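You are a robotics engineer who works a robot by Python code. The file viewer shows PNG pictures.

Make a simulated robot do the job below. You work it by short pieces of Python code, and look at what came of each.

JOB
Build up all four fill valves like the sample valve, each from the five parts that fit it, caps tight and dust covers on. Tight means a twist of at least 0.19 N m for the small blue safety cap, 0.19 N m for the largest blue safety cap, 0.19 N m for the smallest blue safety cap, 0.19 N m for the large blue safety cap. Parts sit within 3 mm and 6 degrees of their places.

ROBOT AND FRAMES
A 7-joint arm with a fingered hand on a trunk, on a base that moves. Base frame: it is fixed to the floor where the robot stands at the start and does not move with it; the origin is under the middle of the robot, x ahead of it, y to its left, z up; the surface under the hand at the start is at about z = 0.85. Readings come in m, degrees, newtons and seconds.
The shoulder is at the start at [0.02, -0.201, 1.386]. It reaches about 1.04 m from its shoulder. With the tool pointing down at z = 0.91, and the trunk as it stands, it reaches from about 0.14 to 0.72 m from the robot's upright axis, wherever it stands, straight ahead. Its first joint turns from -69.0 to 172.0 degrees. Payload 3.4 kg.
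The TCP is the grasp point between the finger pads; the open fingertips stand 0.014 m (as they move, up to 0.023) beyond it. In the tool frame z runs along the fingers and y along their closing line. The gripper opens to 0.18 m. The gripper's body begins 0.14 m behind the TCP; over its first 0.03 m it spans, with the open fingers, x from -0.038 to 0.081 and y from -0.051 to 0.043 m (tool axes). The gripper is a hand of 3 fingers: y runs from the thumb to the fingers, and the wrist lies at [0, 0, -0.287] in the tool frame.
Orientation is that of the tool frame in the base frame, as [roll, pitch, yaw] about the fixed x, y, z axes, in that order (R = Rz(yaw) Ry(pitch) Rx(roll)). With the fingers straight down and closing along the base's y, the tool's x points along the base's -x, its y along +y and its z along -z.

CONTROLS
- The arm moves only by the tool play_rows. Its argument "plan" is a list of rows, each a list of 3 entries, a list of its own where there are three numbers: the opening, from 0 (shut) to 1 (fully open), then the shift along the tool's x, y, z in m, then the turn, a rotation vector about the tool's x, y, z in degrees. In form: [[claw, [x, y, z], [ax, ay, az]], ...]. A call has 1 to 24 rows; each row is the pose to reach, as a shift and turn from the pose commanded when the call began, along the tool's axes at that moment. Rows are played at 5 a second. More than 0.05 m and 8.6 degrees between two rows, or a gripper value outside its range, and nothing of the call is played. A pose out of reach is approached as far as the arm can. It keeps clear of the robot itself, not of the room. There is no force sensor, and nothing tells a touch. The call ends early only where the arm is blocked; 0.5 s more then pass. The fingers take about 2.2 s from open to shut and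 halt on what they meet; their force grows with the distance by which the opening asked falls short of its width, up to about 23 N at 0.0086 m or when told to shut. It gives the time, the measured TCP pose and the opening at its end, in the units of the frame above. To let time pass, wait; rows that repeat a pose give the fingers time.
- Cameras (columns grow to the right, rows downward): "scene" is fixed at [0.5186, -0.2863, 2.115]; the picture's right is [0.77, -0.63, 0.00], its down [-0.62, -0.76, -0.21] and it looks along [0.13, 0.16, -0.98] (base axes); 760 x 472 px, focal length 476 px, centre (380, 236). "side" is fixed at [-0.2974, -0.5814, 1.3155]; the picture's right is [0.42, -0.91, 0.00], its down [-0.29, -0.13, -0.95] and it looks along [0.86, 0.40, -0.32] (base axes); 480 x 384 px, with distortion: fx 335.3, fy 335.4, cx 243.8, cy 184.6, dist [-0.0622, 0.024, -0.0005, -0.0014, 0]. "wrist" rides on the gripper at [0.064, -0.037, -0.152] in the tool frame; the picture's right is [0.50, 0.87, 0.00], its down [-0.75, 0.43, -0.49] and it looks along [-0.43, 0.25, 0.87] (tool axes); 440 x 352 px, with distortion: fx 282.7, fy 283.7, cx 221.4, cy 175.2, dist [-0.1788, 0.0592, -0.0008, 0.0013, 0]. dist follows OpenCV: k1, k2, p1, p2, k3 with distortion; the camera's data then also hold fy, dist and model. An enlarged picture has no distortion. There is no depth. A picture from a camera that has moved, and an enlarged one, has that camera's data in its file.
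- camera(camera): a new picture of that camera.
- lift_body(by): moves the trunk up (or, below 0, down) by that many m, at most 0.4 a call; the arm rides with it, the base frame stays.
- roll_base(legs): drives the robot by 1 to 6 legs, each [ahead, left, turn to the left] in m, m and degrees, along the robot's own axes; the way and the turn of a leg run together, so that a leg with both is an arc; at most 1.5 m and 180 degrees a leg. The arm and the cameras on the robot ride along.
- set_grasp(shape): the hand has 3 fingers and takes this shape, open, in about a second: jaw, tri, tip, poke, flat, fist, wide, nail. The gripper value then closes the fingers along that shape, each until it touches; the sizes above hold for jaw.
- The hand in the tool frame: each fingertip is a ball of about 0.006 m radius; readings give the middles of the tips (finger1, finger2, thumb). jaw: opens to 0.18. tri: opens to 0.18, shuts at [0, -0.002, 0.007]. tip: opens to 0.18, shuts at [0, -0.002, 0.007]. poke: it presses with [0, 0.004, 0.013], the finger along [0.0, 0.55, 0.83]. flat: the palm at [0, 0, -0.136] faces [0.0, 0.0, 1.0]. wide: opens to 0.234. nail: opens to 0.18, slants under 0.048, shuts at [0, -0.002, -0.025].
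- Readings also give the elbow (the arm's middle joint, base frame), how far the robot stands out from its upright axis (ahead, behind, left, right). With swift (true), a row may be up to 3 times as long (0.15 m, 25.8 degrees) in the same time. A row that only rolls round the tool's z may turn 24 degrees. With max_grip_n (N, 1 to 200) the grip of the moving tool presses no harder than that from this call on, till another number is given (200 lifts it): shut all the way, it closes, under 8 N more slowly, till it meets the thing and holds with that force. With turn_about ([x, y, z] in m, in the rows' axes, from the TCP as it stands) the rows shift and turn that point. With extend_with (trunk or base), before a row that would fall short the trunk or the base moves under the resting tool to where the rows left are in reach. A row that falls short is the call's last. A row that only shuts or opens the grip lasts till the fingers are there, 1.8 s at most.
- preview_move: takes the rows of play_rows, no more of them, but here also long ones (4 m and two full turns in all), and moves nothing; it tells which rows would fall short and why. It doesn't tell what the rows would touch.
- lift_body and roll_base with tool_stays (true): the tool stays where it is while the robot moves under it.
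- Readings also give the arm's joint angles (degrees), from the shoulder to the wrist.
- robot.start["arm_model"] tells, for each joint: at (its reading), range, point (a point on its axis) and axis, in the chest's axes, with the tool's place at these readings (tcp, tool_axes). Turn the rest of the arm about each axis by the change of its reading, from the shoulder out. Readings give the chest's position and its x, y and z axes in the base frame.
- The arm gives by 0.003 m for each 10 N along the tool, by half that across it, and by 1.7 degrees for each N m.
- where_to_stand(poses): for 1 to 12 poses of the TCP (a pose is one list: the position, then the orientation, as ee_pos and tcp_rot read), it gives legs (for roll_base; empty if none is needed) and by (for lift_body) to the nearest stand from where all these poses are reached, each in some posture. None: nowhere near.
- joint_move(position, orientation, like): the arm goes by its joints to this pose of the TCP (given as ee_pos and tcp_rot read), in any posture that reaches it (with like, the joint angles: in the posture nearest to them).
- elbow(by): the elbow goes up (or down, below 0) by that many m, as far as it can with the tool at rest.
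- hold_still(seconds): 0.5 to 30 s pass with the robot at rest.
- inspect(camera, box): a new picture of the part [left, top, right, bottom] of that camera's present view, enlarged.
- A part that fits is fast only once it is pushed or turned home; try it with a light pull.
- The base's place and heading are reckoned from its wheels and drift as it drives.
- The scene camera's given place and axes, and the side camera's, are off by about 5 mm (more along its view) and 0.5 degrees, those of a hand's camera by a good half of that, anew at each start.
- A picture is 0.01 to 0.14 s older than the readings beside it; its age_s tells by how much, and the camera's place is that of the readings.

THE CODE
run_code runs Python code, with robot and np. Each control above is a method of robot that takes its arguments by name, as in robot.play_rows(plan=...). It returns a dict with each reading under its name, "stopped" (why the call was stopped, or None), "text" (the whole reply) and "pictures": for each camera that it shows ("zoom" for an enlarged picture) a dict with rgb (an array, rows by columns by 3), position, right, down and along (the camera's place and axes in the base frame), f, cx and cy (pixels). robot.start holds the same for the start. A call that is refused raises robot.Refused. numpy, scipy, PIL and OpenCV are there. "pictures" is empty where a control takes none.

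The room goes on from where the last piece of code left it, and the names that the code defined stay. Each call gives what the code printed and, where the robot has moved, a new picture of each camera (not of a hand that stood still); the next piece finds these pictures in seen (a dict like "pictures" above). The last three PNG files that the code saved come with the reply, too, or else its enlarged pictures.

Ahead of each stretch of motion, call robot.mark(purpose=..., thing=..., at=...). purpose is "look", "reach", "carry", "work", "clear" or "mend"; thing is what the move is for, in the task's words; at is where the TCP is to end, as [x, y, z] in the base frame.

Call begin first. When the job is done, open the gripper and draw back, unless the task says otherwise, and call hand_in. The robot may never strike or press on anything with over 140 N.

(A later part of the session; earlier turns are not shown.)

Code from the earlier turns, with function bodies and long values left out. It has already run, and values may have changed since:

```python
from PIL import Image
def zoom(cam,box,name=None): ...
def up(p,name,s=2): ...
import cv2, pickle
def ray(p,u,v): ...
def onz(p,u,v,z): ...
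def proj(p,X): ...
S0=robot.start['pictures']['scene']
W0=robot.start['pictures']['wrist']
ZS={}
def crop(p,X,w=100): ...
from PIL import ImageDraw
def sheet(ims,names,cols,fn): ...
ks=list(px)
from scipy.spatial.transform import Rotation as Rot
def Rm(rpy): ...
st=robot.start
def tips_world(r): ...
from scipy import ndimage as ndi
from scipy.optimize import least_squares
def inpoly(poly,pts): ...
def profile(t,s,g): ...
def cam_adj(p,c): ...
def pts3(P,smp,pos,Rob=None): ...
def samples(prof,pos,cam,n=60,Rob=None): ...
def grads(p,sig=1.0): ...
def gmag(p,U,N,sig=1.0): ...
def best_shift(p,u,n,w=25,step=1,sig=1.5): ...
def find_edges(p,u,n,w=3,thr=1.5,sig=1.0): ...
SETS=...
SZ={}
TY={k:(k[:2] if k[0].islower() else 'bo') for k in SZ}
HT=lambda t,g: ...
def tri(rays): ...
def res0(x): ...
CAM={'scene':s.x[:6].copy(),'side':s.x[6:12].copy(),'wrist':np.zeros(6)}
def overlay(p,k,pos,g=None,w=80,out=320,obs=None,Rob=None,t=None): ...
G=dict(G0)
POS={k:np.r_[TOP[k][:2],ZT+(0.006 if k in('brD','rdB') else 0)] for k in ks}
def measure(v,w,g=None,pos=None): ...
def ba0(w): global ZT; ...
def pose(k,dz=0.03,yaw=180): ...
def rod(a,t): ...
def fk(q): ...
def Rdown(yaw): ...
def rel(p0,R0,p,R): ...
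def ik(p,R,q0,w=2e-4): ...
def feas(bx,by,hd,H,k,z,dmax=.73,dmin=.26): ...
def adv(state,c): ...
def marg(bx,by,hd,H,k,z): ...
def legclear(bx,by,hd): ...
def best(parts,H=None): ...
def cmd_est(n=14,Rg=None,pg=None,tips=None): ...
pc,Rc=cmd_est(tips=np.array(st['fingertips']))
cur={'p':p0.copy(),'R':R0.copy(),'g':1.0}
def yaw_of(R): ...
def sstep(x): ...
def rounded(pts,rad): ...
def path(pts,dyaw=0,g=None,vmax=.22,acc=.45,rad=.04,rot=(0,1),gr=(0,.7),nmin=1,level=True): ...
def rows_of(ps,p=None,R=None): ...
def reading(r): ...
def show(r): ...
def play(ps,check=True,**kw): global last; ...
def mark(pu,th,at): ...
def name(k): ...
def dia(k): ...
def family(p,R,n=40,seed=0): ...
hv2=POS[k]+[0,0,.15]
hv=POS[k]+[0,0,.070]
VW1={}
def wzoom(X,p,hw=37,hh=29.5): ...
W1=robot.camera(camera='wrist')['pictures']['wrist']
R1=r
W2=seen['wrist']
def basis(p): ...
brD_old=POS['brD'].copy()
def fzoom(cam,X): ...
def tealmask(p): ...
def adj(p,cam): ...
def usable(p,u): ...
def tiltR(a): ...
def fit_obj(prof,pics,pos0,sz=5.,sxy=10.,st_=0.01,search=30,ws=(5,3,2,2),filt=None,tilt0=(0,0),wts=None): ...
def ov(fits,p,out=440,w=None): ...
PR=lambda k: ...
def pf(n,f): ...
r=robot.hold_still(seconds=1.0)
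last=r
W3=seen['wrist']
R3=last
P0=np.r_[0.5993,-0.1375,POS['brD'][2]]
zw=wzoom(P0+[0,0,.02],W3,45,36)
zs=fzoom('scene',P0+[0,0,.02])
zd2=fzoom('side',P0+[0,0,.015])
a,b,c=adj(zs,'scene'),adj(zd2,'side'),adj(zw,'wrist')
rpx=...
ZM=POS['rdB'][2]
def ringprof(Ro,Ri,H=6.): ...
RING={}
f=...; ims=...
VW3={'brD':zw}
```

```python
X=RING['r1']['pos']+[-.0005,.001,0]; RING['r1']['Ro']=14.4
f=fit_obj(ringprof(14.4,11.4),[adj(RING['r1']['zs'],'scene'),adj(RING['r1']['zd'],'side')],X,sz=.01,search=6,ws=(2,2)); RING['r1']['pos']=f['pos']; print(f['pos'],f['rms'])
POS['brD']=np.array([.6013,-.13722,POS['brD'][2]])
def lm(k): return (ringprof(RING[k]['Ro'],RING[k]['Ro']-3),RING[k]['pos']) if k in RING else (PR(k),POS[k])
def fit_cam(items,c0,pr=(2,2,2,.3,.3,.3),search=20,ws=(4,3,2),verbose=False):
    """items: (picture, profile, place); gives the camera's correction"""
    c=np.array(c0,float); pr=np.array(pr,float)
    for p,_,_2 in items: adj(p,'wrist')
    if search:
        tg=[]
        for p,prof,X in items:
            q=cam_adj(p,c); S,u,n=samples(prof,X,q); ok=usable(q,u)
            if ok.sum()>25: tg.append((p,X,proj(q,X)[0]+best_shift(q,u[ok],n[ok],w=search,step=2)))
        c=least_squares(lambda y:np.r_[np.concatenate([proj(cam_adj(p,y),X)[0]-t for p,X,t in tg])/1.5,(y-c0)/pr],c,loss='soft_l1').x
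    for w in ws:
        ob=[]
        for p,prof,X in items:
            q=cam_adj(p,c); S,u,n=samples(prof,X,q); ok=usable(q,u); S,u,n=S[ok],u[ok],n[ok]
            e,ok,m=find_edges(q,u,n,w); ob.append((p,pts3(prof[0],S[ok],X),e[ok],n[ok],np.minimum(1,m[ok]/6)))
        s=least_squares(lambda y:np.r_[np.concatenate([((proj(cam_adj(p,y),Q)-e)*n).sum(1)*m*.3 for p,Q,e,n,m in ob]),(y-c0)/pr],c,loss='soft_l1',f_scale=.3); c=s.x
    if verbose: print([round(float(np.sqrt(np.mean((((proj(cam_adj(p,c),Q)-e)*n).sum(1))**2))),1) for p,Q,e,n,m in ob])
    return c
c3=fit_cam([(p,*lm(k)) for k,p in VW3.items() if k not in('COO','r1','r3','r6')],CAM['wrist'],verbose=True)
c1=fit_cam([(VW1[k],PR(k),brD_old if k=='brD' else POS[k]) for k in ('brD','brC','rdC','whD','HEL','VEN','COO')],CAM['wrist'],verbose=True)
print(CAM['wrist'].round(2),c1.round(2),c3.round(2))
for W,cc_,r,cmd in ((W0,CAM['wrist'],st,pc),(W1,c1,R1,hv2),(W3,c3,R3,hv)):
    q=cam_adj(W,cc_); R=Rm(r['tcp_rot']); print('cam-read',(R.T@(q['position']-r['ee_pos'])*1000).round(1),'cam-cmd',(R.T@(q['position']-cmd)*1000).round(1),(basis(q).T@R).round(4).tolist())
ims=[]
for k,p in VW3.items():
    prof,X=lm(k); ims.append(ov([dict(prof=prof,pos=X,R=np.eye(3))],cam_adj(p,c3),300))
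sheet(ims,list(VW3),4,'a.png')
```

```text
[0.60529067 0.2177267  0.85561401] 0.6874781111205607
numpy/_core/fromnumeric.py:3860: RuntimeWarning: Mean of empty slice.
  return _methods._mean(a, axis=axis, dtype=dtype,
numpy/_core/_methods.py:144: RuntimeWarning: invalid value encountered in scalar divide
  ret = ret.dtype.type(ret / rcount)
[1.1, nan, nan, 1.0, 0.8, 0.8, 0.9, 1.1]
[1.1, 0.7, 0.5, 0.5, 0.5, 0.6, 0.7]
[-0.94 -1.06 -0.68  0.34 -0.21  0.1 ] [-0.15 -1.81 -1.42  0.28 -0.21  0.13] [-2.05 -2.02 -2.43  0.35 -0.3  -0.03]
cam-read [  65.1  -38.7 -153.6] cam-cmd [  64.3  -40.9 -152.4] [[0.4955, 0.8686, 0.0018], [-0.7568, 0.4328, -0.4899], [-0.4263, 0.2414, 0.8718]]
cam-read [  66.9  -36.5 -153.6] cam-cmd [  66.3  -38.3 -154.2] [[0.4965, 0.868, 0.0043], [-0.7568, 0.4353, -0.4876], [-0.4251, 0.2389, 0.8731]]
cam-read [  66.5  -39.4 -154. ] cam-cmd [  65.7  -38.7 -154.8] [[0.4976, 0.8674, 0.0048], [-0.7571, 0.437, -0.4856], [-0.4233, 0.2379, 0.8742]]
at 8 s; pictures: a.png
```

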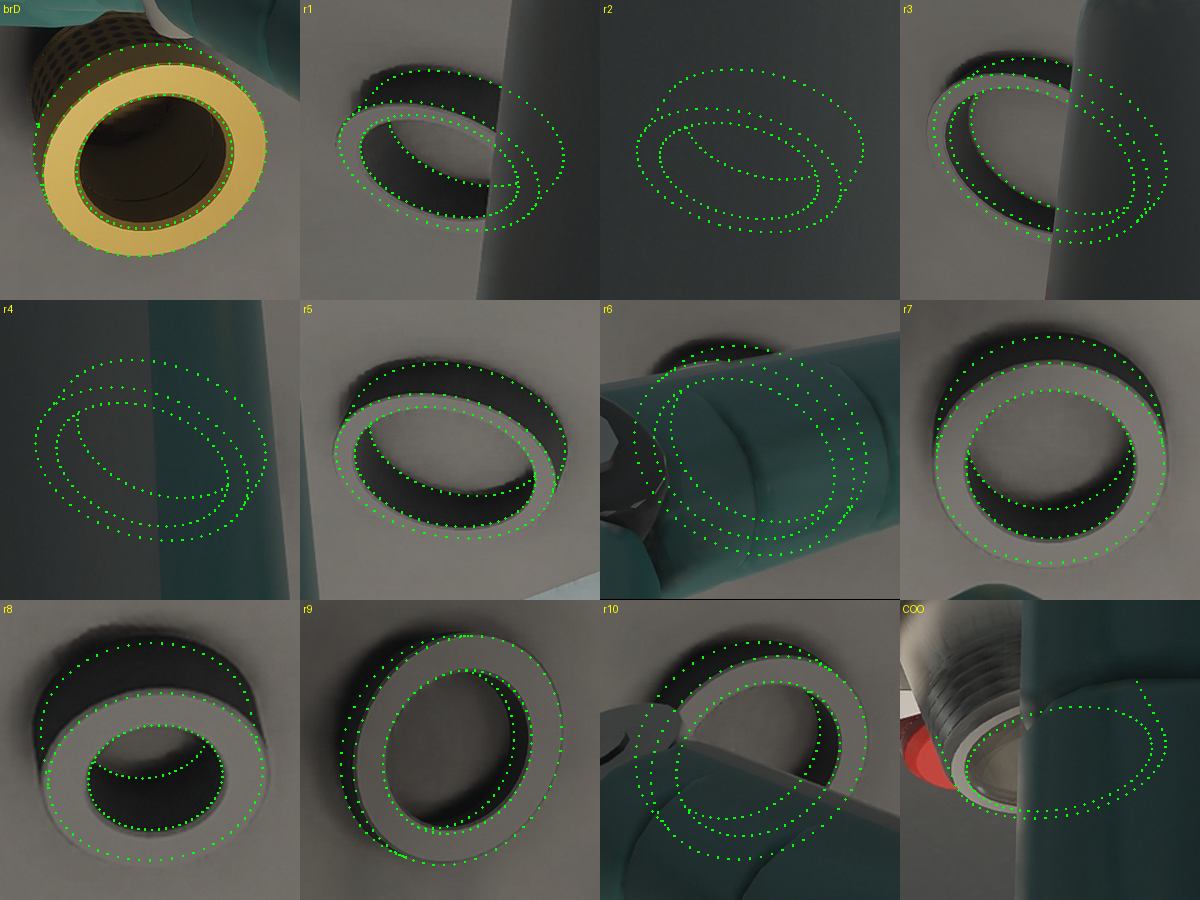

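```python
MP=np.array([65.9,-38.5,-154.5])/1000
def orth(B): u,_,vt=np.linalg.svd(B); return u@vt
MR=orth((Rdown(305).T@basis(cam_adj(W1,c1))+Rdown(305).T@basis(cam_adj(W3,c3)))/2)   # camera axes (columns) in the tool frame
print(MR.T.round(4))
def mounted(p,P=None,R=None):
    P=cur['p'] if P is None else P; R=cur['R'] if R is None else R
    grads(p); grads(p,1.5); tealmask(p)
    q=dict(p); q['position']=P+R@MP; q['right'],q['down'],q['along']=(R@MR).T; return q
def toolpic(p): return mounted(p,np.zeros(3),np.eye(3))
Wt=toolpic(W3); ims=[]; TB=[]
tips=np.array([[.026,.015,.0078],[-.026,.015,.0078],[0,-.030,.0078]])
for t in tips:
    z=wzoom(t,Wt); p=toolpic(z); TB.append(p)
    uu,vv=proj(p,t)[0]; rr=0.006*p['f']/np.dot(t-p['position'],p['along'])
    im=Image.fromarray(z['rgb']).resize((880,704),Image.BICUBIC); d=ImageDraw.Draw(im); d.ellipse([2*(uu-rr),2*(vv-rr),2*(uu+rr),2*(vv+rr)],outline=(255,0,0))
    ims.append(im.crop((int(2*uu-220),int(2*vv-220),int(2*uu+220),int(2*vv+220)))); print(rr/6)
sheet(ims,['']*3,3,'a.png')
```

```text
[[ 0.4955  0.8686  0.0048]
 [-0.756   0.434  -0.49  ]
 [-0.4277  0.2392  0.8717]]
9.539499276386193
8.602189112583241
9.519711836676967
at 8 s; pictures: a.png
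```

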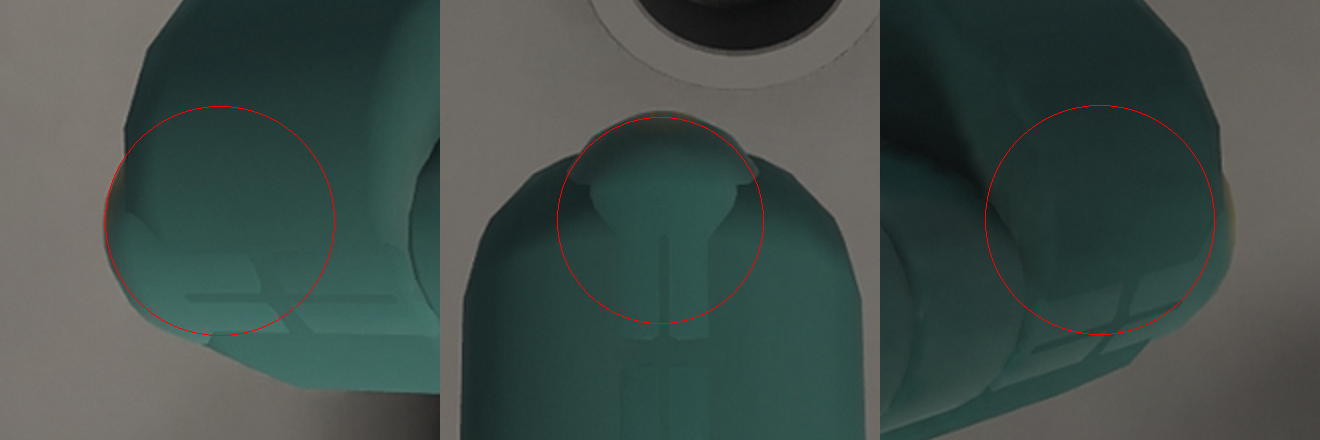

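```python
q=cam_adj(W3,c3); cur['p']=q['position']-cur['R']@MP; print(cur['p']-hv)
TIPZ=.0075
def grip_h(k):  # height of the ball centres over the part's bottom
    t=TY[k]
    return {'br':G['brH']-G['brT']/2,'wh':G['whH']-G['whT']/2+.3,'bk':G['bkH']-G['bkT']/2+.3,'bl':24,'rd':11.5}[t]/1000
k='brD'; gp=POS[k]+[0,0,grip_h(k)+TIPZ]
mark('reach',name(k),gp)
r=play(path([np.r_[gp[:2],cur['p'][2]],gp],rad=.018,vmax=.12,acc=.25))
def wlook(X,hw=45,hh=36):
    return mounted(wzoom(X,mounted(W0),hw,hh))
pw=wlook(POS[k]+[0,0,.025]); f=fit_obj(PR(k),[pw],POS[k],sz=.7); pf('wrist',f); print('tool frame',(cur['R'].T@(f['top']-cur['p'])*1000).round(2))
zd=fzoom('side',POS[k]+[0,0,.025]); up(zd,'b.png',2)
sheet([ov([f],pw,600)],[''],1,'a.png')
```

```text
[ 0.00054966 -0.00015031  0.00000615]
t 10.1 stopped None read-exp mm [ 0.   0.3 -0.3] deg [ 0.11  0.2  -0.1 ] open 0.0451 q [69.4, 30.9, -85.8, 67.6, -104.1, 77.3, 2.7] elb [0.3443, -0.3714, 1.2694]
wrist pos [ 600.26 -136.85  854.55] tilt [0. 0.] rms 0.48 n 126
tool frame [-0.9   0.64  4.98]
at 10 s; pictures: scene, wrist, side, b.png, a.png
```

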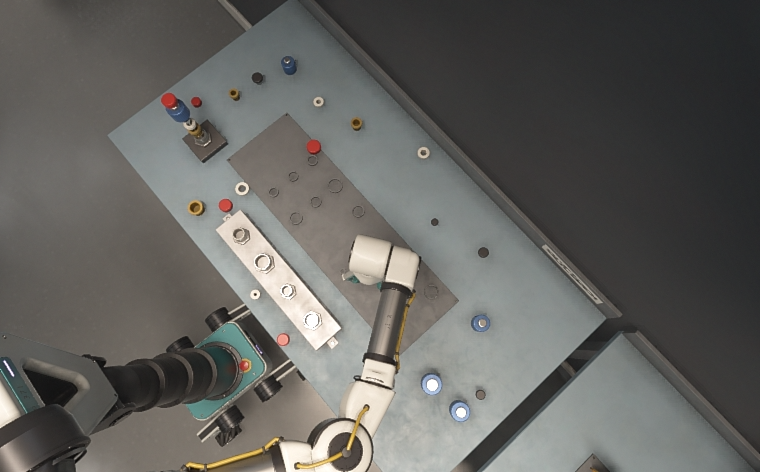

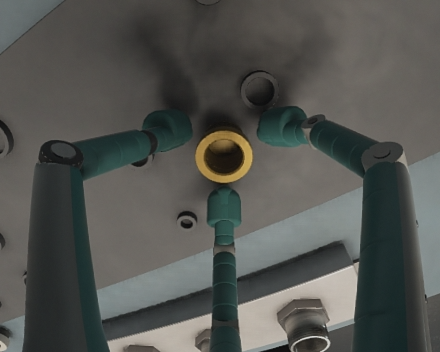

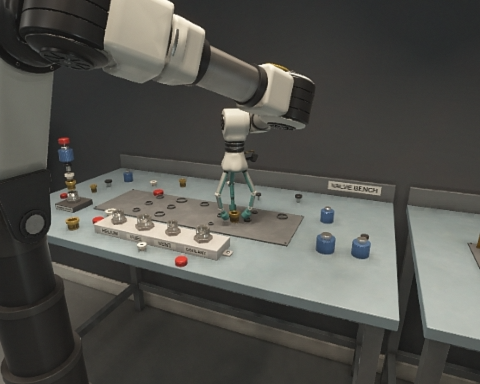

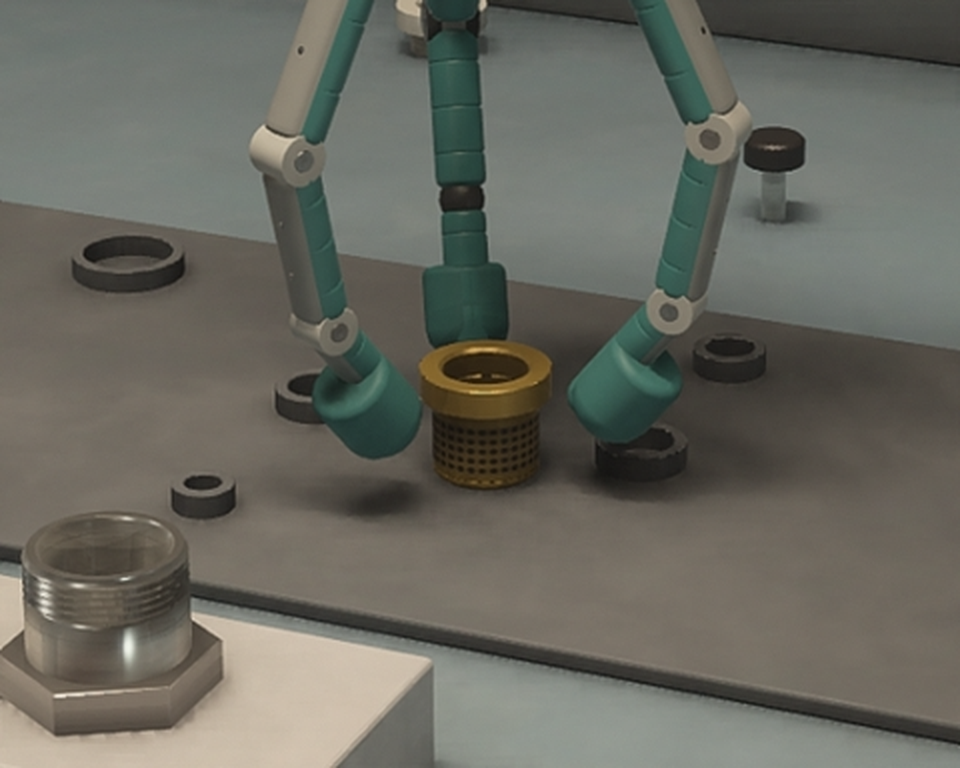

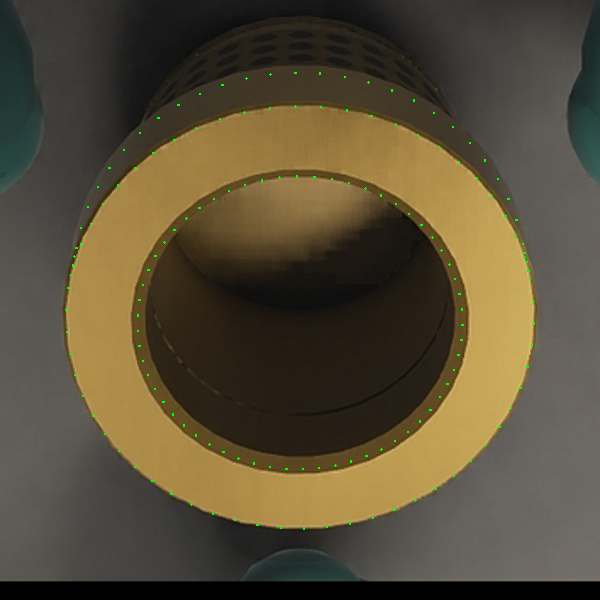

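```python
W4=seen['wrist']; pw4=pw
VW4={'brD':pw}
for kk,X in [(a,RING[a]['pos']) for a in('r8','r10','r9')]+[(b,POS[b]+[0,0,.025]) for b in ('COO','VEN')]:
    VW4[kk]=wlook(X,37,29.5)
cur4=dict(cur)
def grip(g,**kw): return play([(cur['p'].copy(),cur['R'].copy(),g)],check=False,**kw)
mark('reach',name(k),cur['p'])
r=grip(0,max_grip_n=10); print(r['fingertips'])
pw=wlook(POS[k]+[0,0,.025]); f=fit_obj(PR(k),[pw],POS[k],sz=2,st_=2); pf('wrist',f); print('tool frame',(cur['R'].T@(f['top']-cur['p'])*1000).round(2))
zd=fzoom('side',POS[k]+[0,0,.025]); up(zd,'b.png',2)
f2=fit_obj(PR(k),[adj(zd,'side')],POS[k],sz=2,sxy=.5,st_=2,search=6); pf('side',f2)
sheet([ov([f],pw,600),ov([f2],f2['pics'][0],600)],['',''],2,'a.png')
```

```text
t 11.4 stopped None read-exp mm [ 0.1  0.4 -0.6] deg [ 0.11  0.2  -0.1 ] open 0.0301 q [69.4, 30.9, -85.8, 67.6, -104.1, 77.2, 2.7] elb [0.3443, -0.3714, 1.2694]
[[0.0197, 0.0108, 0.0075], [-0.0196, 0.0117, 0.0076], [0.0003, -0.021, 0.0072]]
wrist pos [ 602.14 -138.36  857.88] tilt [-0.9 -2.2] rms 0.75 n 111
tool frame [0.36 0.65 1.68]
side pos [ 601.26 -137.54  855.22] tilt [-0.09  0.32] rms 0.79 n 192
at 11 s; pictures: scene, wrist, side, b.png, a.png
```

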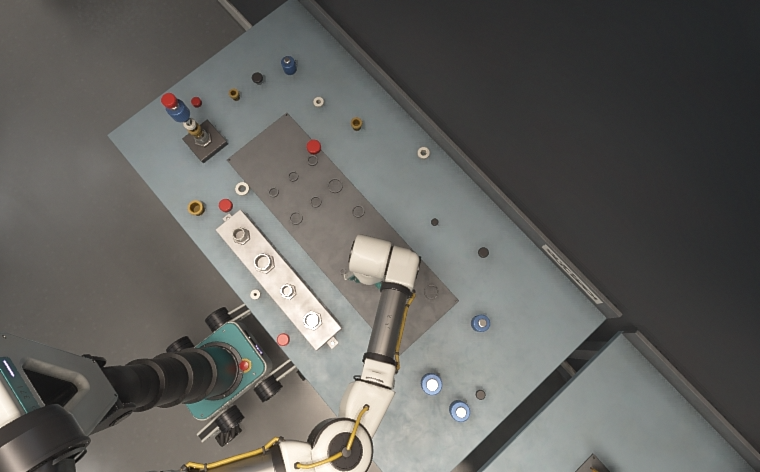

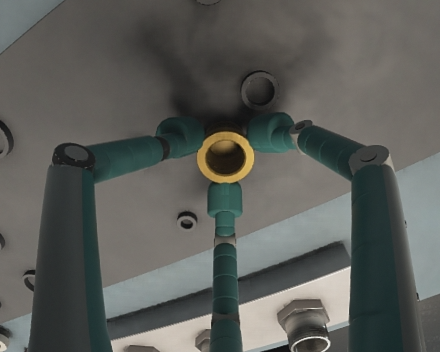

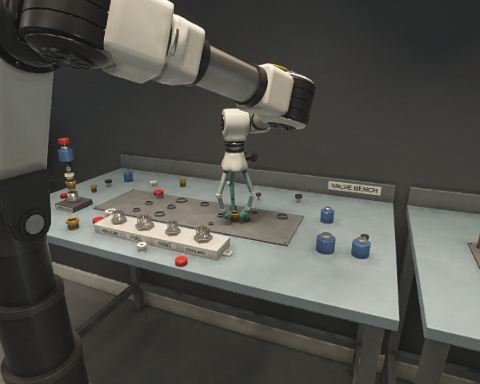

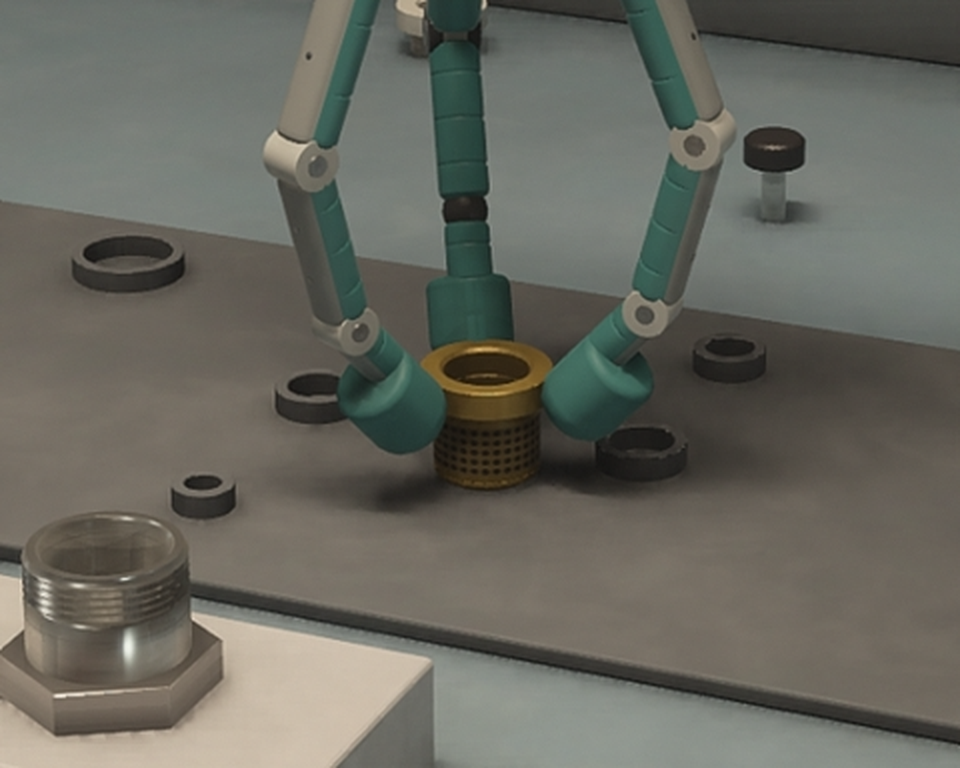

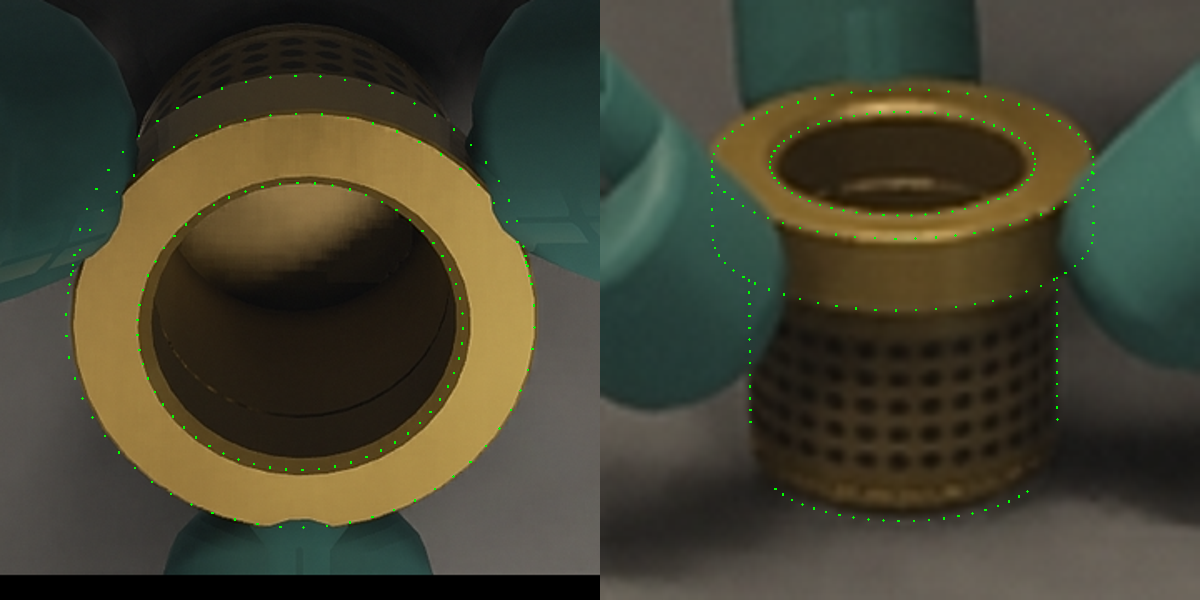

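```python
_profile0=profile
G.update(brC=.35,brCi=1.0,brRi=7.8,whC=.3,whCi=1.0,boC=.6)
def profile(t,s,g):
    d=2.0*s
    if t=='br':
        Rf,Rb,Ri,H,T,C,Ci=g['brRf']+d,g['brRb']+d,g['brRi']+d,g['brH'],g['brT'],g['brC'],g['brCi']
        P=[(0,0),(Rb-.8,0),(Rb,.8),(Rb,H-T),(Rf,H-T),(Rf,H-C),(Rf-C,H),(Ri+Ci,H),(Ri,H-Ci),(Ri,2),(0,2)]
        return P,[-1,-2,4,6,7],[(2,3),(4,5)]
    if t=='wh':
        Rf,Rs,Ri,H,T,C,Ci=g['whRf']+d,g['whRs']+d,g['whRi']+d,g['whH'],g['whT'],g['whC'],g['whCi']
        P=[(Ri,0),(Rs-.6,0),(Rs,.6),(Rs,H-T),(Rf,H-T),(Rf,H-C),(Rf-C,H),(Ri+Ci,H),(Ri,H-Ci)]
        return P,[4,6,8],[(2,3),(4,5)]
    return _profile0(t,s,g)
def fit_shape(k,pics,pos0,keys,sp=(1,1,1),ws=(4,3,2),wts=None,sg=.7):
    """shape numbers, with a small free shift of the part for each picture"""
    g=dict(G); n=len(keys); x=np.r_[[g[a] for a in keys],np.zeros(3*len(pics))]; x0=x.copy()
    sp=np.array(sp,float); sp=np.tile(sp,(len(pics),1)) if sp.ndim==1 else sp
    pos0=np.tile(pos0,(len(pics),1)) if np.ndim(pos0)==1 else np.array(pos0)
    def un(y): g2=dict(g); g2.update(zip(keys,y[:n])); return profile(TY[k],SZ[k],g2),pos0+y[n:].reshape(-1,3)/1000
    for w in ws:
        prof,Ps=un(x); ob=[]
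        for p,X in zip(pics,Ps):
            S,u,nn=samples(prof,X,p,n=90); ok=usable(p,u); S,u,nn=S[ok],u[ok],nn[ok]
            e,ok,m=find_edges(p,u,nn,w if p['f']/np.linalg.norm(X-p['position'])>4000 else min(w,2)); ob.append((p,S[ok],e[ok],nn[ok],np.minimum(1,m[ok]/6)))
        def res(y):
            prof,Ps=un(y)
            return np.r_[np.concatenate([((proj(p,pts3(prof[0],S,X))-e)*nn).sum(1)*m*.5 for (p,S,e,nn,m),X in zip(ob,Ps)]),(y[:n]-x0[:n])/sg,y[n:]/sp.ravel()]
        s=least_squares(res,x,loss='soft_l1',f_scale=.3); x=s.x
    print(dict(zip(keys,x[:n].round(2).tolist())),x[n:].reshape(-1,3).round(2).tolist(),'rms',2*np.sqrt(np.mean(s.fun**2)))
    prof,Ps=un(x)
    return dict(zip(keys,x[:n])),[dict(prof=prof,pos=X,R=np.eye(3)) for X in Ps]
c4=fit_cam([(p,*lm(a)) for a,p in VW4.items()],np.zeros(6),pr=(1,1,1,.15,.15,.15),verbose=True); print(c4.round(2))
pics=[cam_adj(pw4,c4),cam_adj(adj(VW3['brD'],'wrist'),c3-CAM['wrist']),adj(zd2,'side'),adj(zs,'scene')]
G['brT']=7.8
gg,fs=fit_shape('brD',pics,POS['brD'],['brRf','brRb','brRi','brH','brT'],sp=(.3,.3,.15))
sheet([ov([f],p,500) for f,p in zip(fs,pics)]+[ov([dict(prof=PR(a),pos=POS[a],R=np.eye(3))],cam_adj(VW4[a],c4),500) for a in('COO','VEN')],['']*6,3,'a.png')
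```

```text
[0.9, 0.9, 1.0, 0.6, 0.5, nan]
[-0.72 -1.12  0.27 -0.2   0.17  0.05]
{'brRf': 14.01, 'brRb': 10.32, 'brRi': 7.73, 'brH': 30.7, 'brT': 7.58} [[0.17, 0.01, -0.06], [0.12, 0.03, 0.01], [-0.08, 0.03, -0.01], [-0.02, -0.07, -0.0]] rms 0.429514219613755
at 11 s; pictures: a.png
```

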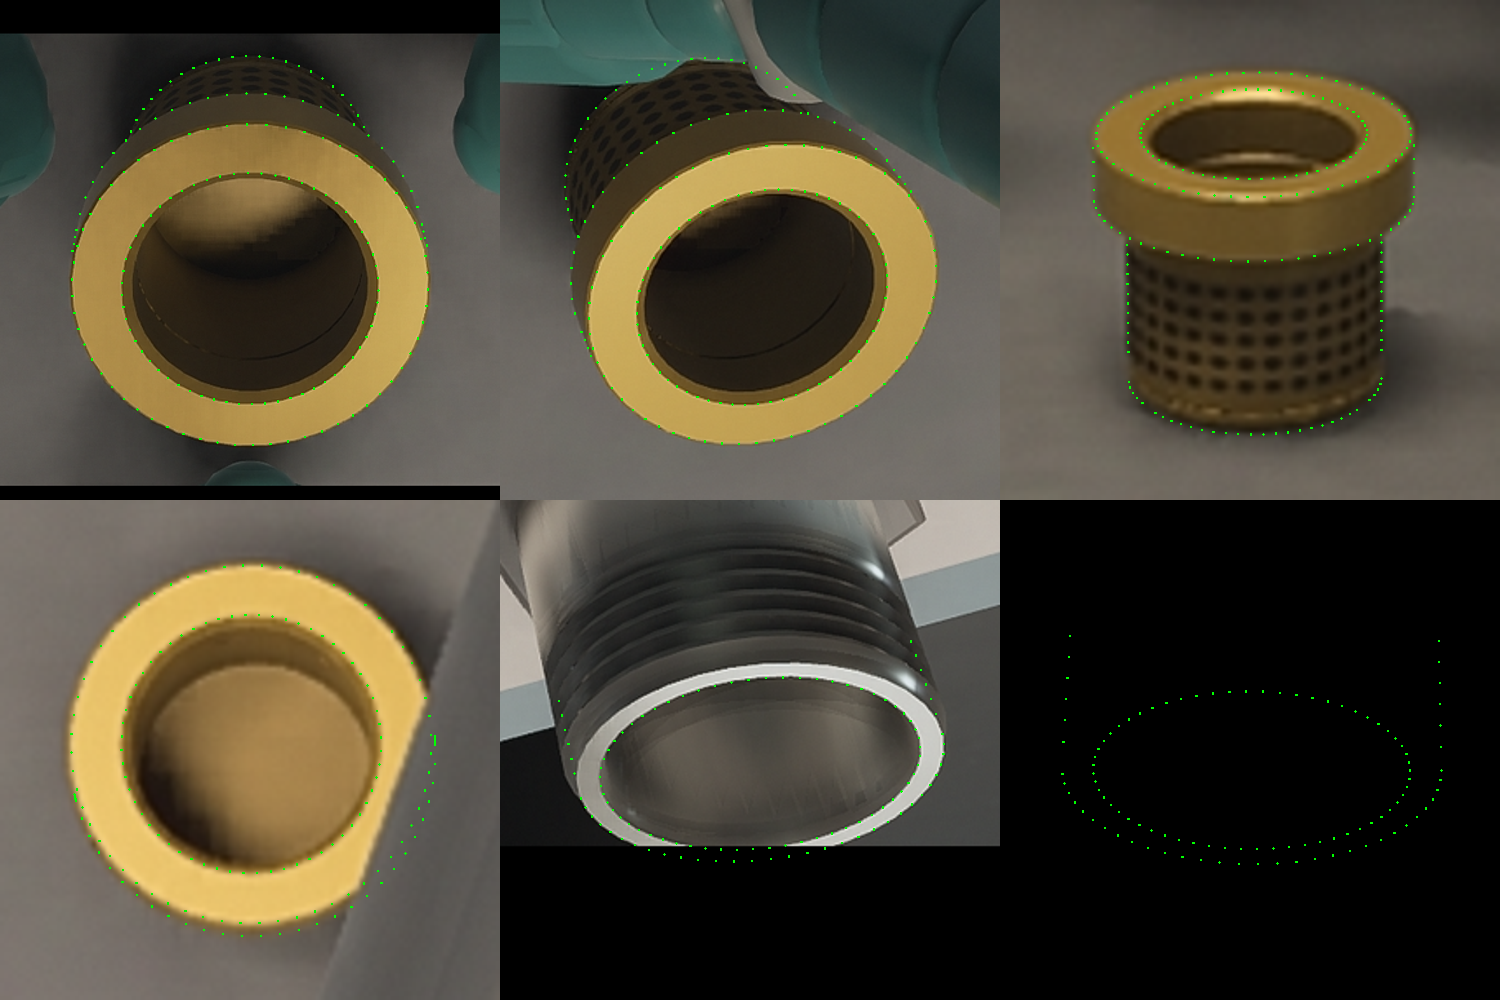

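```python
G.update(gg); G.update(boR=14.3,boRt=13.6)
_profile1=profile
def profile(t,s,g):
    d=2.0*s
    if t=='bo':
        R,Rt,Ri,H=g['boR']+d,g['boRt']+d,g['boRi']+d,g['boH']
        P=[(Ri,0),(R,0),(R,H-10),(R,H-1.5),(Rt,H),(Ri,H)]
        return P,[4,5],[]
    return _profile1(t,s,g)
def held_fit(k,guess_h=None,pic=None,**kw):
    """the held part in the tool frame (returned in world axes at the present pose)"""
    h=grip_h(k) if guess_h is None else guess_h
    P0=cur['p']-[0,0,TIPZ+h]
    p=pic or wlook(P0+[0,0,HT(TY[k],G)-.004],48,38)
    return fit_obj(PR(k),[p],P0,**{**dict(sz=1.5,sxy=2,st_=1.5,search=20),**kw})
f=fit_obj(PR(k),[pw],POS[k],sz=1.5,st_=1.5); pf('held',f); print((cur['R'].T@(f['top']-cur['p'])*1000).round(2))
b='COO'; rim=POS[b]+[0,0,.030]
hv=rim+[0,0,.018+grip_h(k)+TIPZ]; zc=hv[2]+.012
mark('carry',name(k),hv)
r=play(path([np.r_[cur['p'][:2],zc],np.r_[hv[:2],zc],hv],rad=[.05,.012]))
pw=wlook(cur['p']+[0,0,-.025],60,48)
fh=held_fit(k,pic=pw); pf('held',fh); print((cur['R'].T@(fh['top']-cur['p'])*1000).round(2))
zd=adj(fzoom('side',rim+[0,0,.02]),'side')
fs=fit_obj(PR(k),[zd],fh['pos'],sz=2,sxy=.7,st_=2,search=6); pf('side',fs)
fb=dict(prof=PR(b),pos=POS[b],R=np.eye(3))
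sheet([ov([fh,fb],pw,700),ov([fs,fb],zd,700)],['',''],2,'a.png')
```

```text
held pos [ 600.88 -137.57  856.53] tilt [ 0.82 -0.84] rms 0.27 n 219
[0.14 1.16 2.65]
t 14.6 stopped None read-exp mm [-0.1 -0.2 -0.6] deg [ 0.11  0.2  -0.1 ] open 0.0305 q [71.5, 47.7, -87.1, 111.9, -105.7, 84.7, 29.7] elb [0.2916, -0.4666, 1.298]
held pos [ 411.23 -134.48  934.76] tilt [ 0.66 -0.7 ] rms 0.58 n 214
[-0.26  0.99  2.4 ]
side pos [ 412.43 -133.99  933.85] tilt [ 1.04 -1.67] rms 0.55 n 189
at 15 s; pictures: scene, wrist, side, a.png
```

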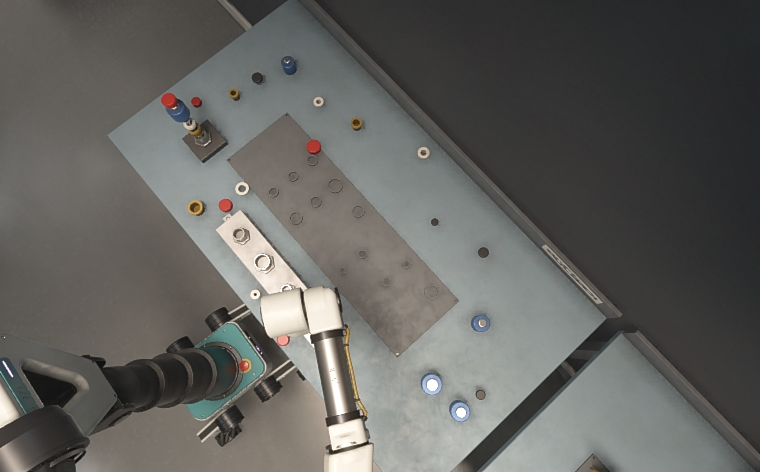

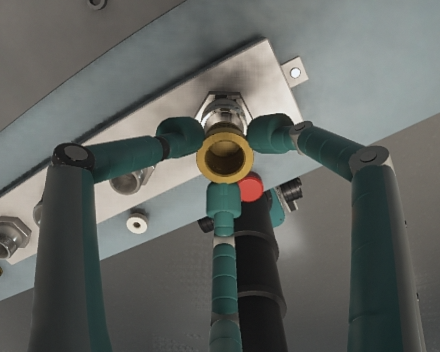

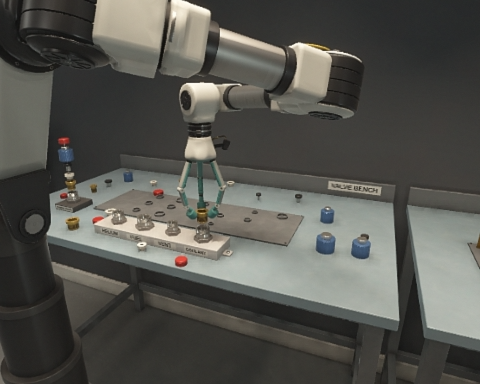

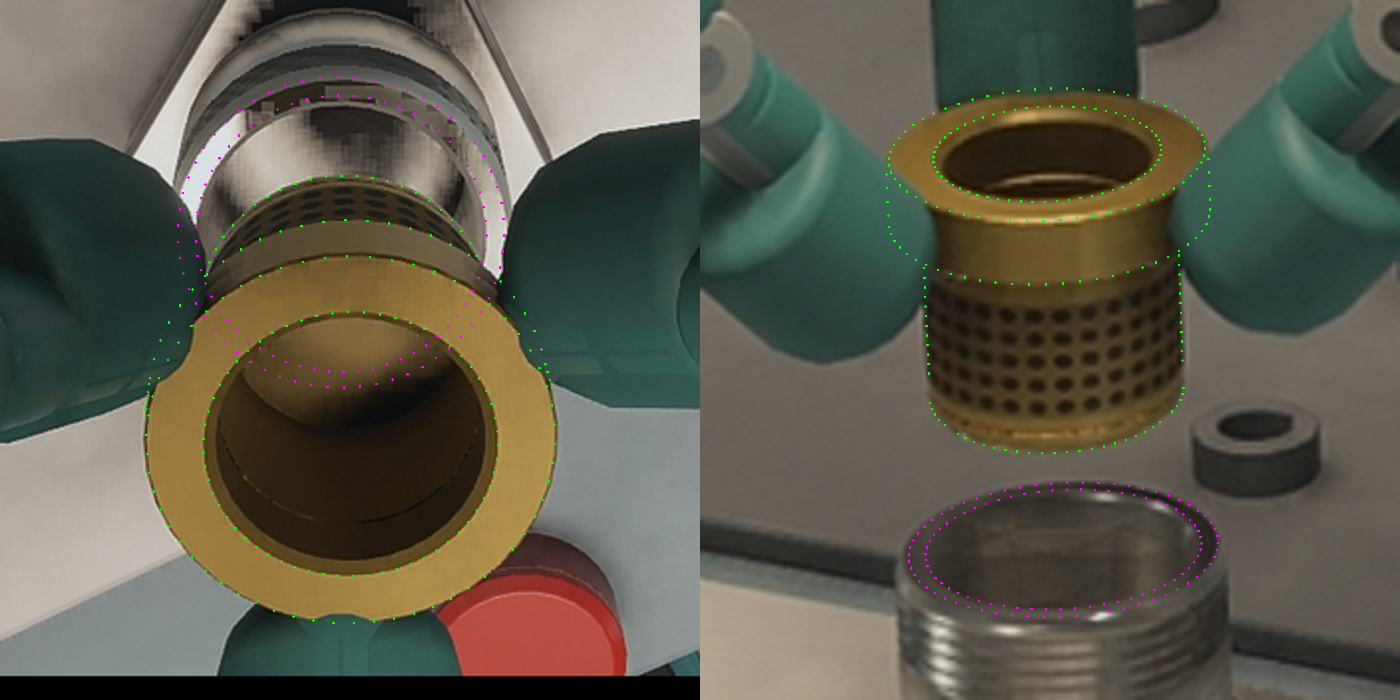

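```python
from scipy.spatial import ConvexHull
def hide(p,prof,pos,R=None,grow=4):
    """mask out what lies behind a part"""
    P=np.array(prof[0]); S=np.array([(i,i,0,t) for i in range(len(P)) for t in np.linspace(0,2*np.pi,36)])
    u=proj(p,pts3(P,S,pos,R)); h=u[ConvexHull(u).vertices]
    m=np.zeros(p['rgb'].shape[:2],np.uint8); cv2.fillPoly(m,[h.round().astype(np.int32)],1)
    q=dict(p); q['_teal']=p['_teal']|ndi.binary_dilation(m>0,iterations=grow); return q
FPOLY=[np.array([(5,352),(18,250),(32,150),(45,135),(140,122),(145,105),(205,105),(208,165),(165,172),(103,192),(105,250),(124,352)])]
FPOLY.append(np.c_[448-FPOLY[0][:,0],FPOLY[0][:,1]]); FPOLY.append(np.array([(200,175),(248,175),(250,352),(200,352)]))
def clear_of_fingers(uv,m):
    return all(cv2.pointPolygonTest(P.astype(np.float32),(float(uv[0]),float(uv[1])),True)<-m for P in FPOLY)
STACK={b:[] for b in SETS}; LOOSE=set(k for k in ks if k not in SETS)
def landmarks(skip=()):
    out={}
    for a in RING: out[a]=lm(a)
    for b in SETS:
        t=STACK[b][-1] if STACK[b] else b
        out[t]=(PR(t),POS[t])
    for a in LOOSE: out[a]=(PR(a),POS[a])
    return {a:v for a,v in out.items() if a not in skip}
def visible_lms(skip=(),nmax=6,dmax=.5):
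    W=mounted(W0); L=[]
    for a,(prof,X) in landmarks(skip).items():
        T=X+[0,0,max(z for r,z in prof[0])/1000]; d=np.linalg.norm(T-W['position'])
        if np.dot(T-W['position'],W['along'])/d<.68 or d>dmax: continue
        uv=proj(W,T)[0]; rp=max(r for r,z in prof[0])/1000*283/d
        if 8<uv[0]<432 and 8<uv[1]<344 and clear_of_fingers(uv,rp*.2) and np.hypot(uv[0]-224,uv[1]-155)>38: L.append((d,a,prof,X,T))
    L.sort(key=lambda x:x[0]); return L[:nmax]
def locate(extra=(),skip=(),pr=(1.2,1.2,1.2,.15,.15,.15),search=20,apply=True,nmax=6):
    """the hand's pose from the landmarks that the wrist camera sees"""
    L=visible_lms(skip,nmax); items=[(wlook(T-[0,0,.004],37,29.5),prof,X) for d,a,prof,X,T in L]+list(extra)
    c=fit_cam(items,np.zeros(6),pr=pr,search=search,verbose=True)
    q=cam_adj(items[0][0],c); R=basis(q)@MR.T; p=q['position']-R@MP
    print('landmarks',[l[1] for l in L],'hand shift mm',((p-cur['p'])*1000).round(2),'deg',np.degrees(Rot.from_matrix(R@cur['R'].T).as_rotvec()).round(2))
    ims=[ov([dict(prof=prof,pos=X,R=np.eye(3))],cam_adj(pp,c),220) for pp,prof,X in items]
    if apply: cur['p'],cur['R']=p,R
    return p,R,ims
LOOSE.discard('brD')
old=dict(cur)
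p_,R_,ims=locate(extra=[(hide(pw,PR(k),fh['pos'],fh['R']),PR(b),POS[b])],skip=[b])
pw=mounted(pw)
fj=fit_obj(PR(k),[pw,zd],fs['pos'],sz=2,sxy=2,st_=2,search=12); pf('joint',fj); print('bottom - bore',((fj['pos']-rim)*1000).round(2),'top',((fj['top']-rim)*1000).round(2),'tool',(cur['R'].T@(fj['top']-cur['p'])*1000).round(2))
sheet(ims,['']*len(ims),6,'b.png')
sheet([ov([fj,fb],pw,700),ov([fj,fb],zd,700)],['',''],2,'a.png')
```

```text
[0.8, 0.8]
landmarks ['whD'] hand shift mm [ 0.19 -0.07 -0.4 ] deg [-0.   -0.02 -0.02]
joint pos [ 411.41 -134.41  934.11] tilt [ 0.84 -0.87] rms 0.58 n 411
bottom - bore [-0.4   0.07 18.66] top [-0.87 -0.38 49.35] tool [-0.35  1.05  2.66]
at 15 s; pictures: b.png, a.png
```

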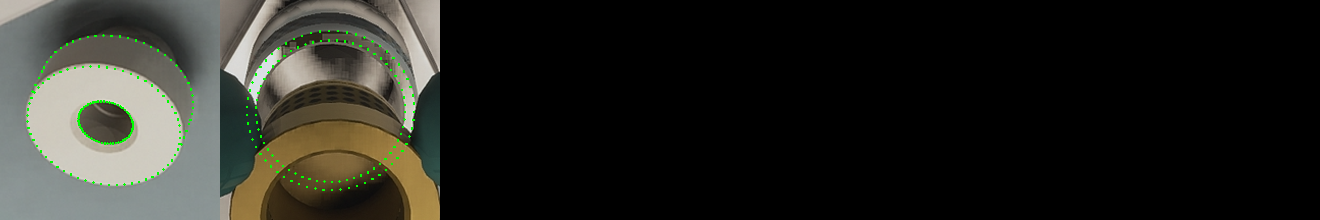

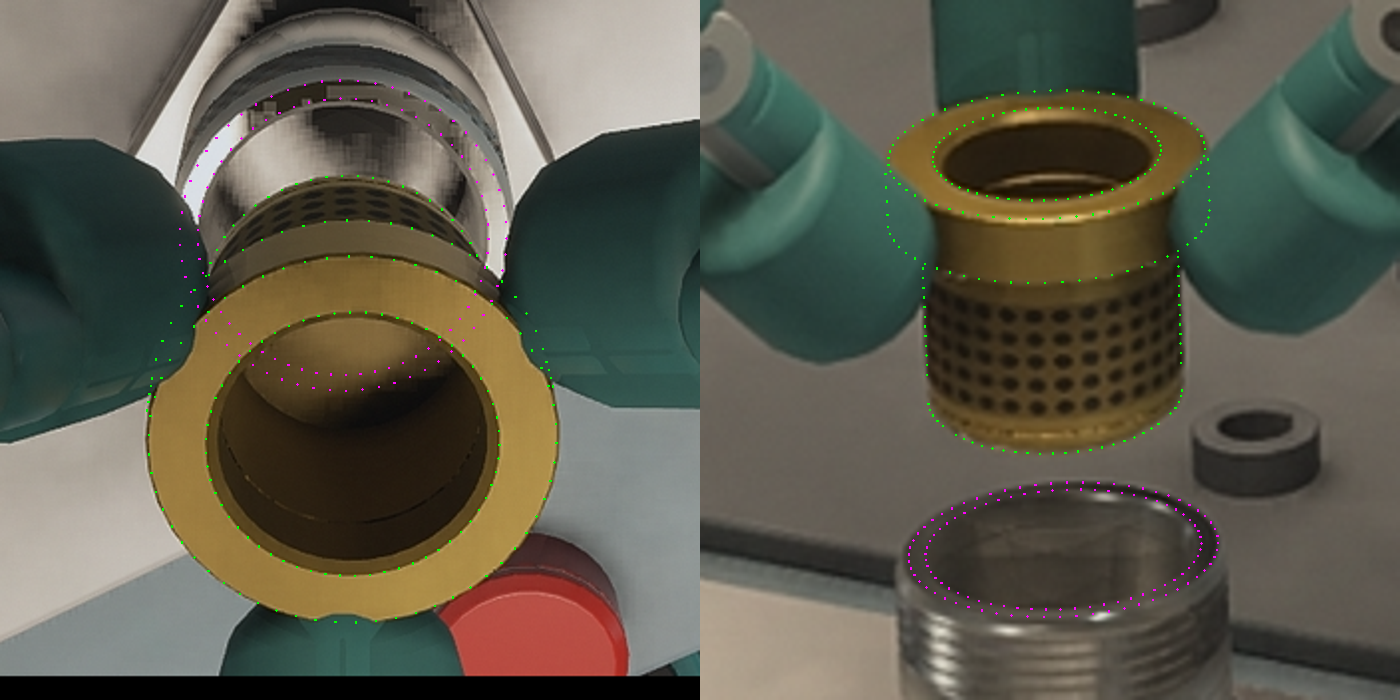

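```python
def seat_z(k,b):
    """height of the part's bottom when it is home"""
    t=TY[k]; z=POS[b][2]*1000+30
    if t=='br': return (z+G['brT']-G['brH'])/1000
    z+=G['brT']
    if t=='wh': return (z+G['whT']-G['whH'])/1000
    z+=G['whT']
    if t=='bk': return (z+G['bkT']-G['bkH'])/1000
mid=fj['pos']*.7+fj['top']*.3
d=np.r_[rim[:2]-mid[:2],seat_z(k,b)-fj['pos'][2]]; print(d)
tg=cur['p']+d
mark('carry',name(k),tg)
r=play(path([np.r_[tg[:2],cur['p'][2]-.008],tg],rad=.004,vmax=.04,acc=.12))
zd=adj(fzoom('side',rim+[0,0,.01]),'side')
P0=np.r_[rim[:2],seat_z(k,b)]
abv=lambda z: (lambda p,S,X,u: X[:,2]>z)
fs=fit_obj(PR(k),[zd],P0,sz=2,sxy=.5,st_=2,search=6,filt=abv(rim[2]-.001)); pf('side',fs); print((fs['pos']-P0)*1000)
up(zd,'a.png',2)
```

```text
[ 0.00054492  0.00006809 -0.04177339]
t 16.4 stopped None read-exp mm [-1.1  1.   1.8] deg [ 0.19  0.25 -0.08] open 0.0304 q [68.1, 46.8, -88.6, 109.2, -109.1, 81.3, 28.7] elb [0.2866, -0.4605, 1.2804]
side pos [ 410.67 -136.48  893.09] tilt [-1.65  2.54] rms 0.89 n 131
[-1.14065095 -2.00477659  0.74818259]
at 16 s; pictures: scene, wrist, side, a.png
```

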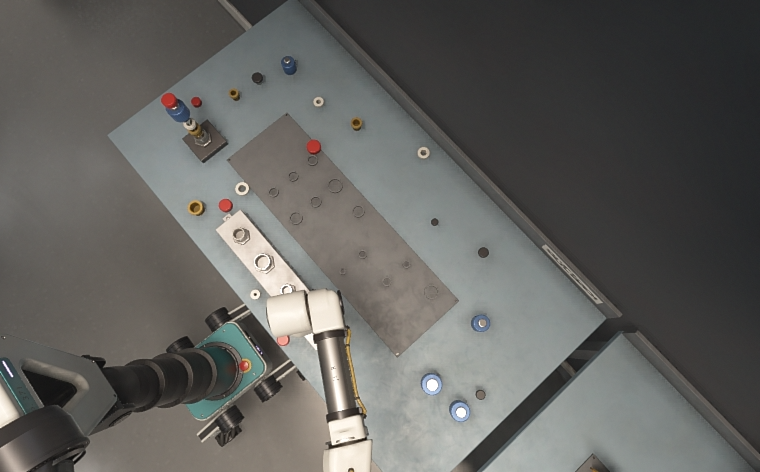

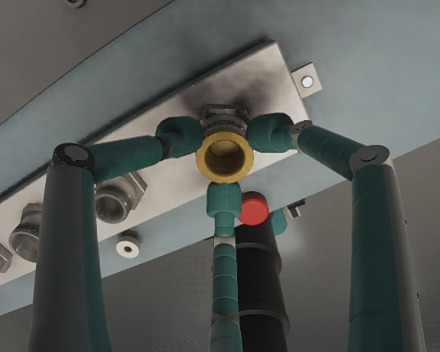

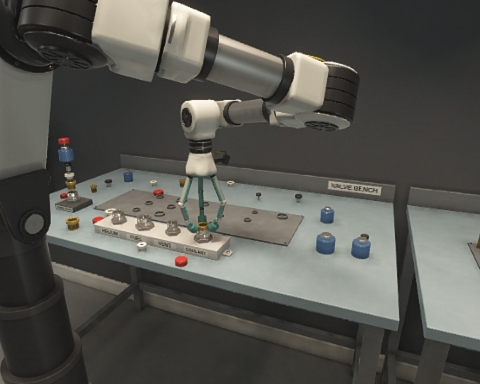

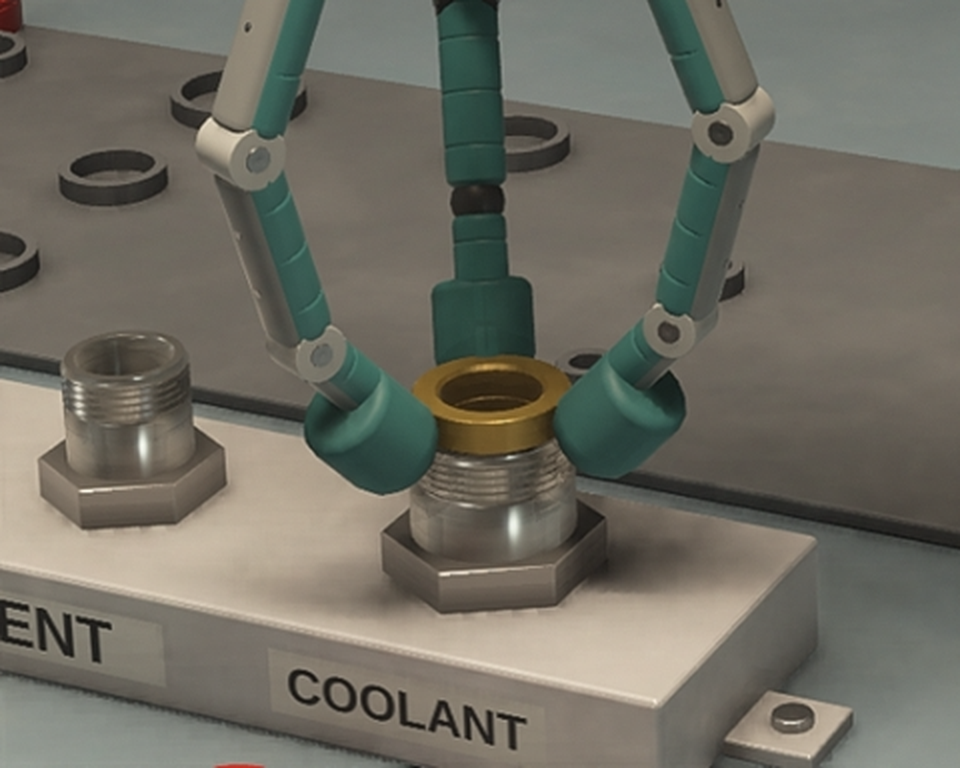

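```python
def release_rows(k,extra=.010):
    g=(dia(k)+extra)/.18
    return [(cur['p'].copy(),cur['R'].copy(),g)],g
def with_state(st2,fn):
    old=dict(cur); cur.update(st2)
    try: return fn()
    finally: cur.update(old)
ps,g=release_rows(k); tg=cur['p']+[0,0,.025]
ps+=with_state({'g':g},lambda:path([tg],vmax=.12))
mark('clear',name(k),tg+[0,0,.045]); r=play(ps)
r=robot.lift_body(by=.045); last=r; cur['p']=cur['p']+[0,0,.045]; show(r); print(r['text'])
POS[k]=P0.copy(); STACK[b].append(k)
zd=adj(fzoom('side',rim+[0,0,.01]),'side')
pw=wlook(rim+[0,0,.004],37,29.5)
p_,R_,ims=locate(skip=[k]); pw=mounted(pw)
fs=fit_obj(PR(k),[zd,pw],P0,sz=2,sxy=1,st_=1,search=6,filt=abv(rim[2]-.0005)); pf('placed',fs); print((fs['pos']-P0)*1000)
sheet([ov([fs],zd,600),ov([fs],pw,600)],['',''],2,'a.png'); sheet(ims,['']*len(ims),6,'b.png')
```

```text
t 18.6 stopped None read-exp mm [-0.3  0.3  0.2] deg [ 0.16  0.11 -0.08] open 0.0459 q [70.9, 47.3, -88.6, 110.7, -106.8, 82.8, 29.4] elb [0.2895, -0.4639, 1.2928]
t 19.8 stopped None read-exp mm [ 0.1 -1.3  0.6] deg [ 0.11  0.2  -0.08] open 0.0459 q [59.6, 46.7, -74.2, 111.0, -111.5, 90.8, 26.4] elb [0.2711, -0.4607, 1.2905]
clock: 19.8
ee_pos: [0.4126, -0.1358, 0.9963]
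tcp_rot: [179.9, 0.2, -55.1]
opening: 0.0459
shape: jaw
fingertips: [[0.0248, 0.0148, 0.008], [-0.0252, 0.0151, 0.0068], [0.0002, -0.0289, 0.007]]
joint angles: [59.6, 46.7, -74.2, 111.0, -111.5, 90.8, 26.4]
elbow: [0.2711, -0.4607, 1.2905]
trunk travel left (down, up): [-0.536, 0.006]
robot x, y, heading: [0.0019, 0.003, -0.4]
stands out: [0.519, 0.255, 0.238, 0.542]
chest position: [0.0025, -0.0065, 1.4294]
chest axes: [[1.0, 0.0, -0.0022], [0.0, 1.0, 0.0042], [0.0022, -0.0042, 1.0]]
[0.9, 0.9]
landmarks ['whD', 'HEL'] hand shift mm [ 0.36 -0.97  0.17] deg [-0.12 -0.08 -0.14]
placed pos [ 410.91 -134.72  892.93] tilt [0.34 0.52] rms 0.65 n 433
[-0.9074452  -0.24438673  0.59456477]
at 20 s; pictures: scene, wrist, side, a.png, b.png
```

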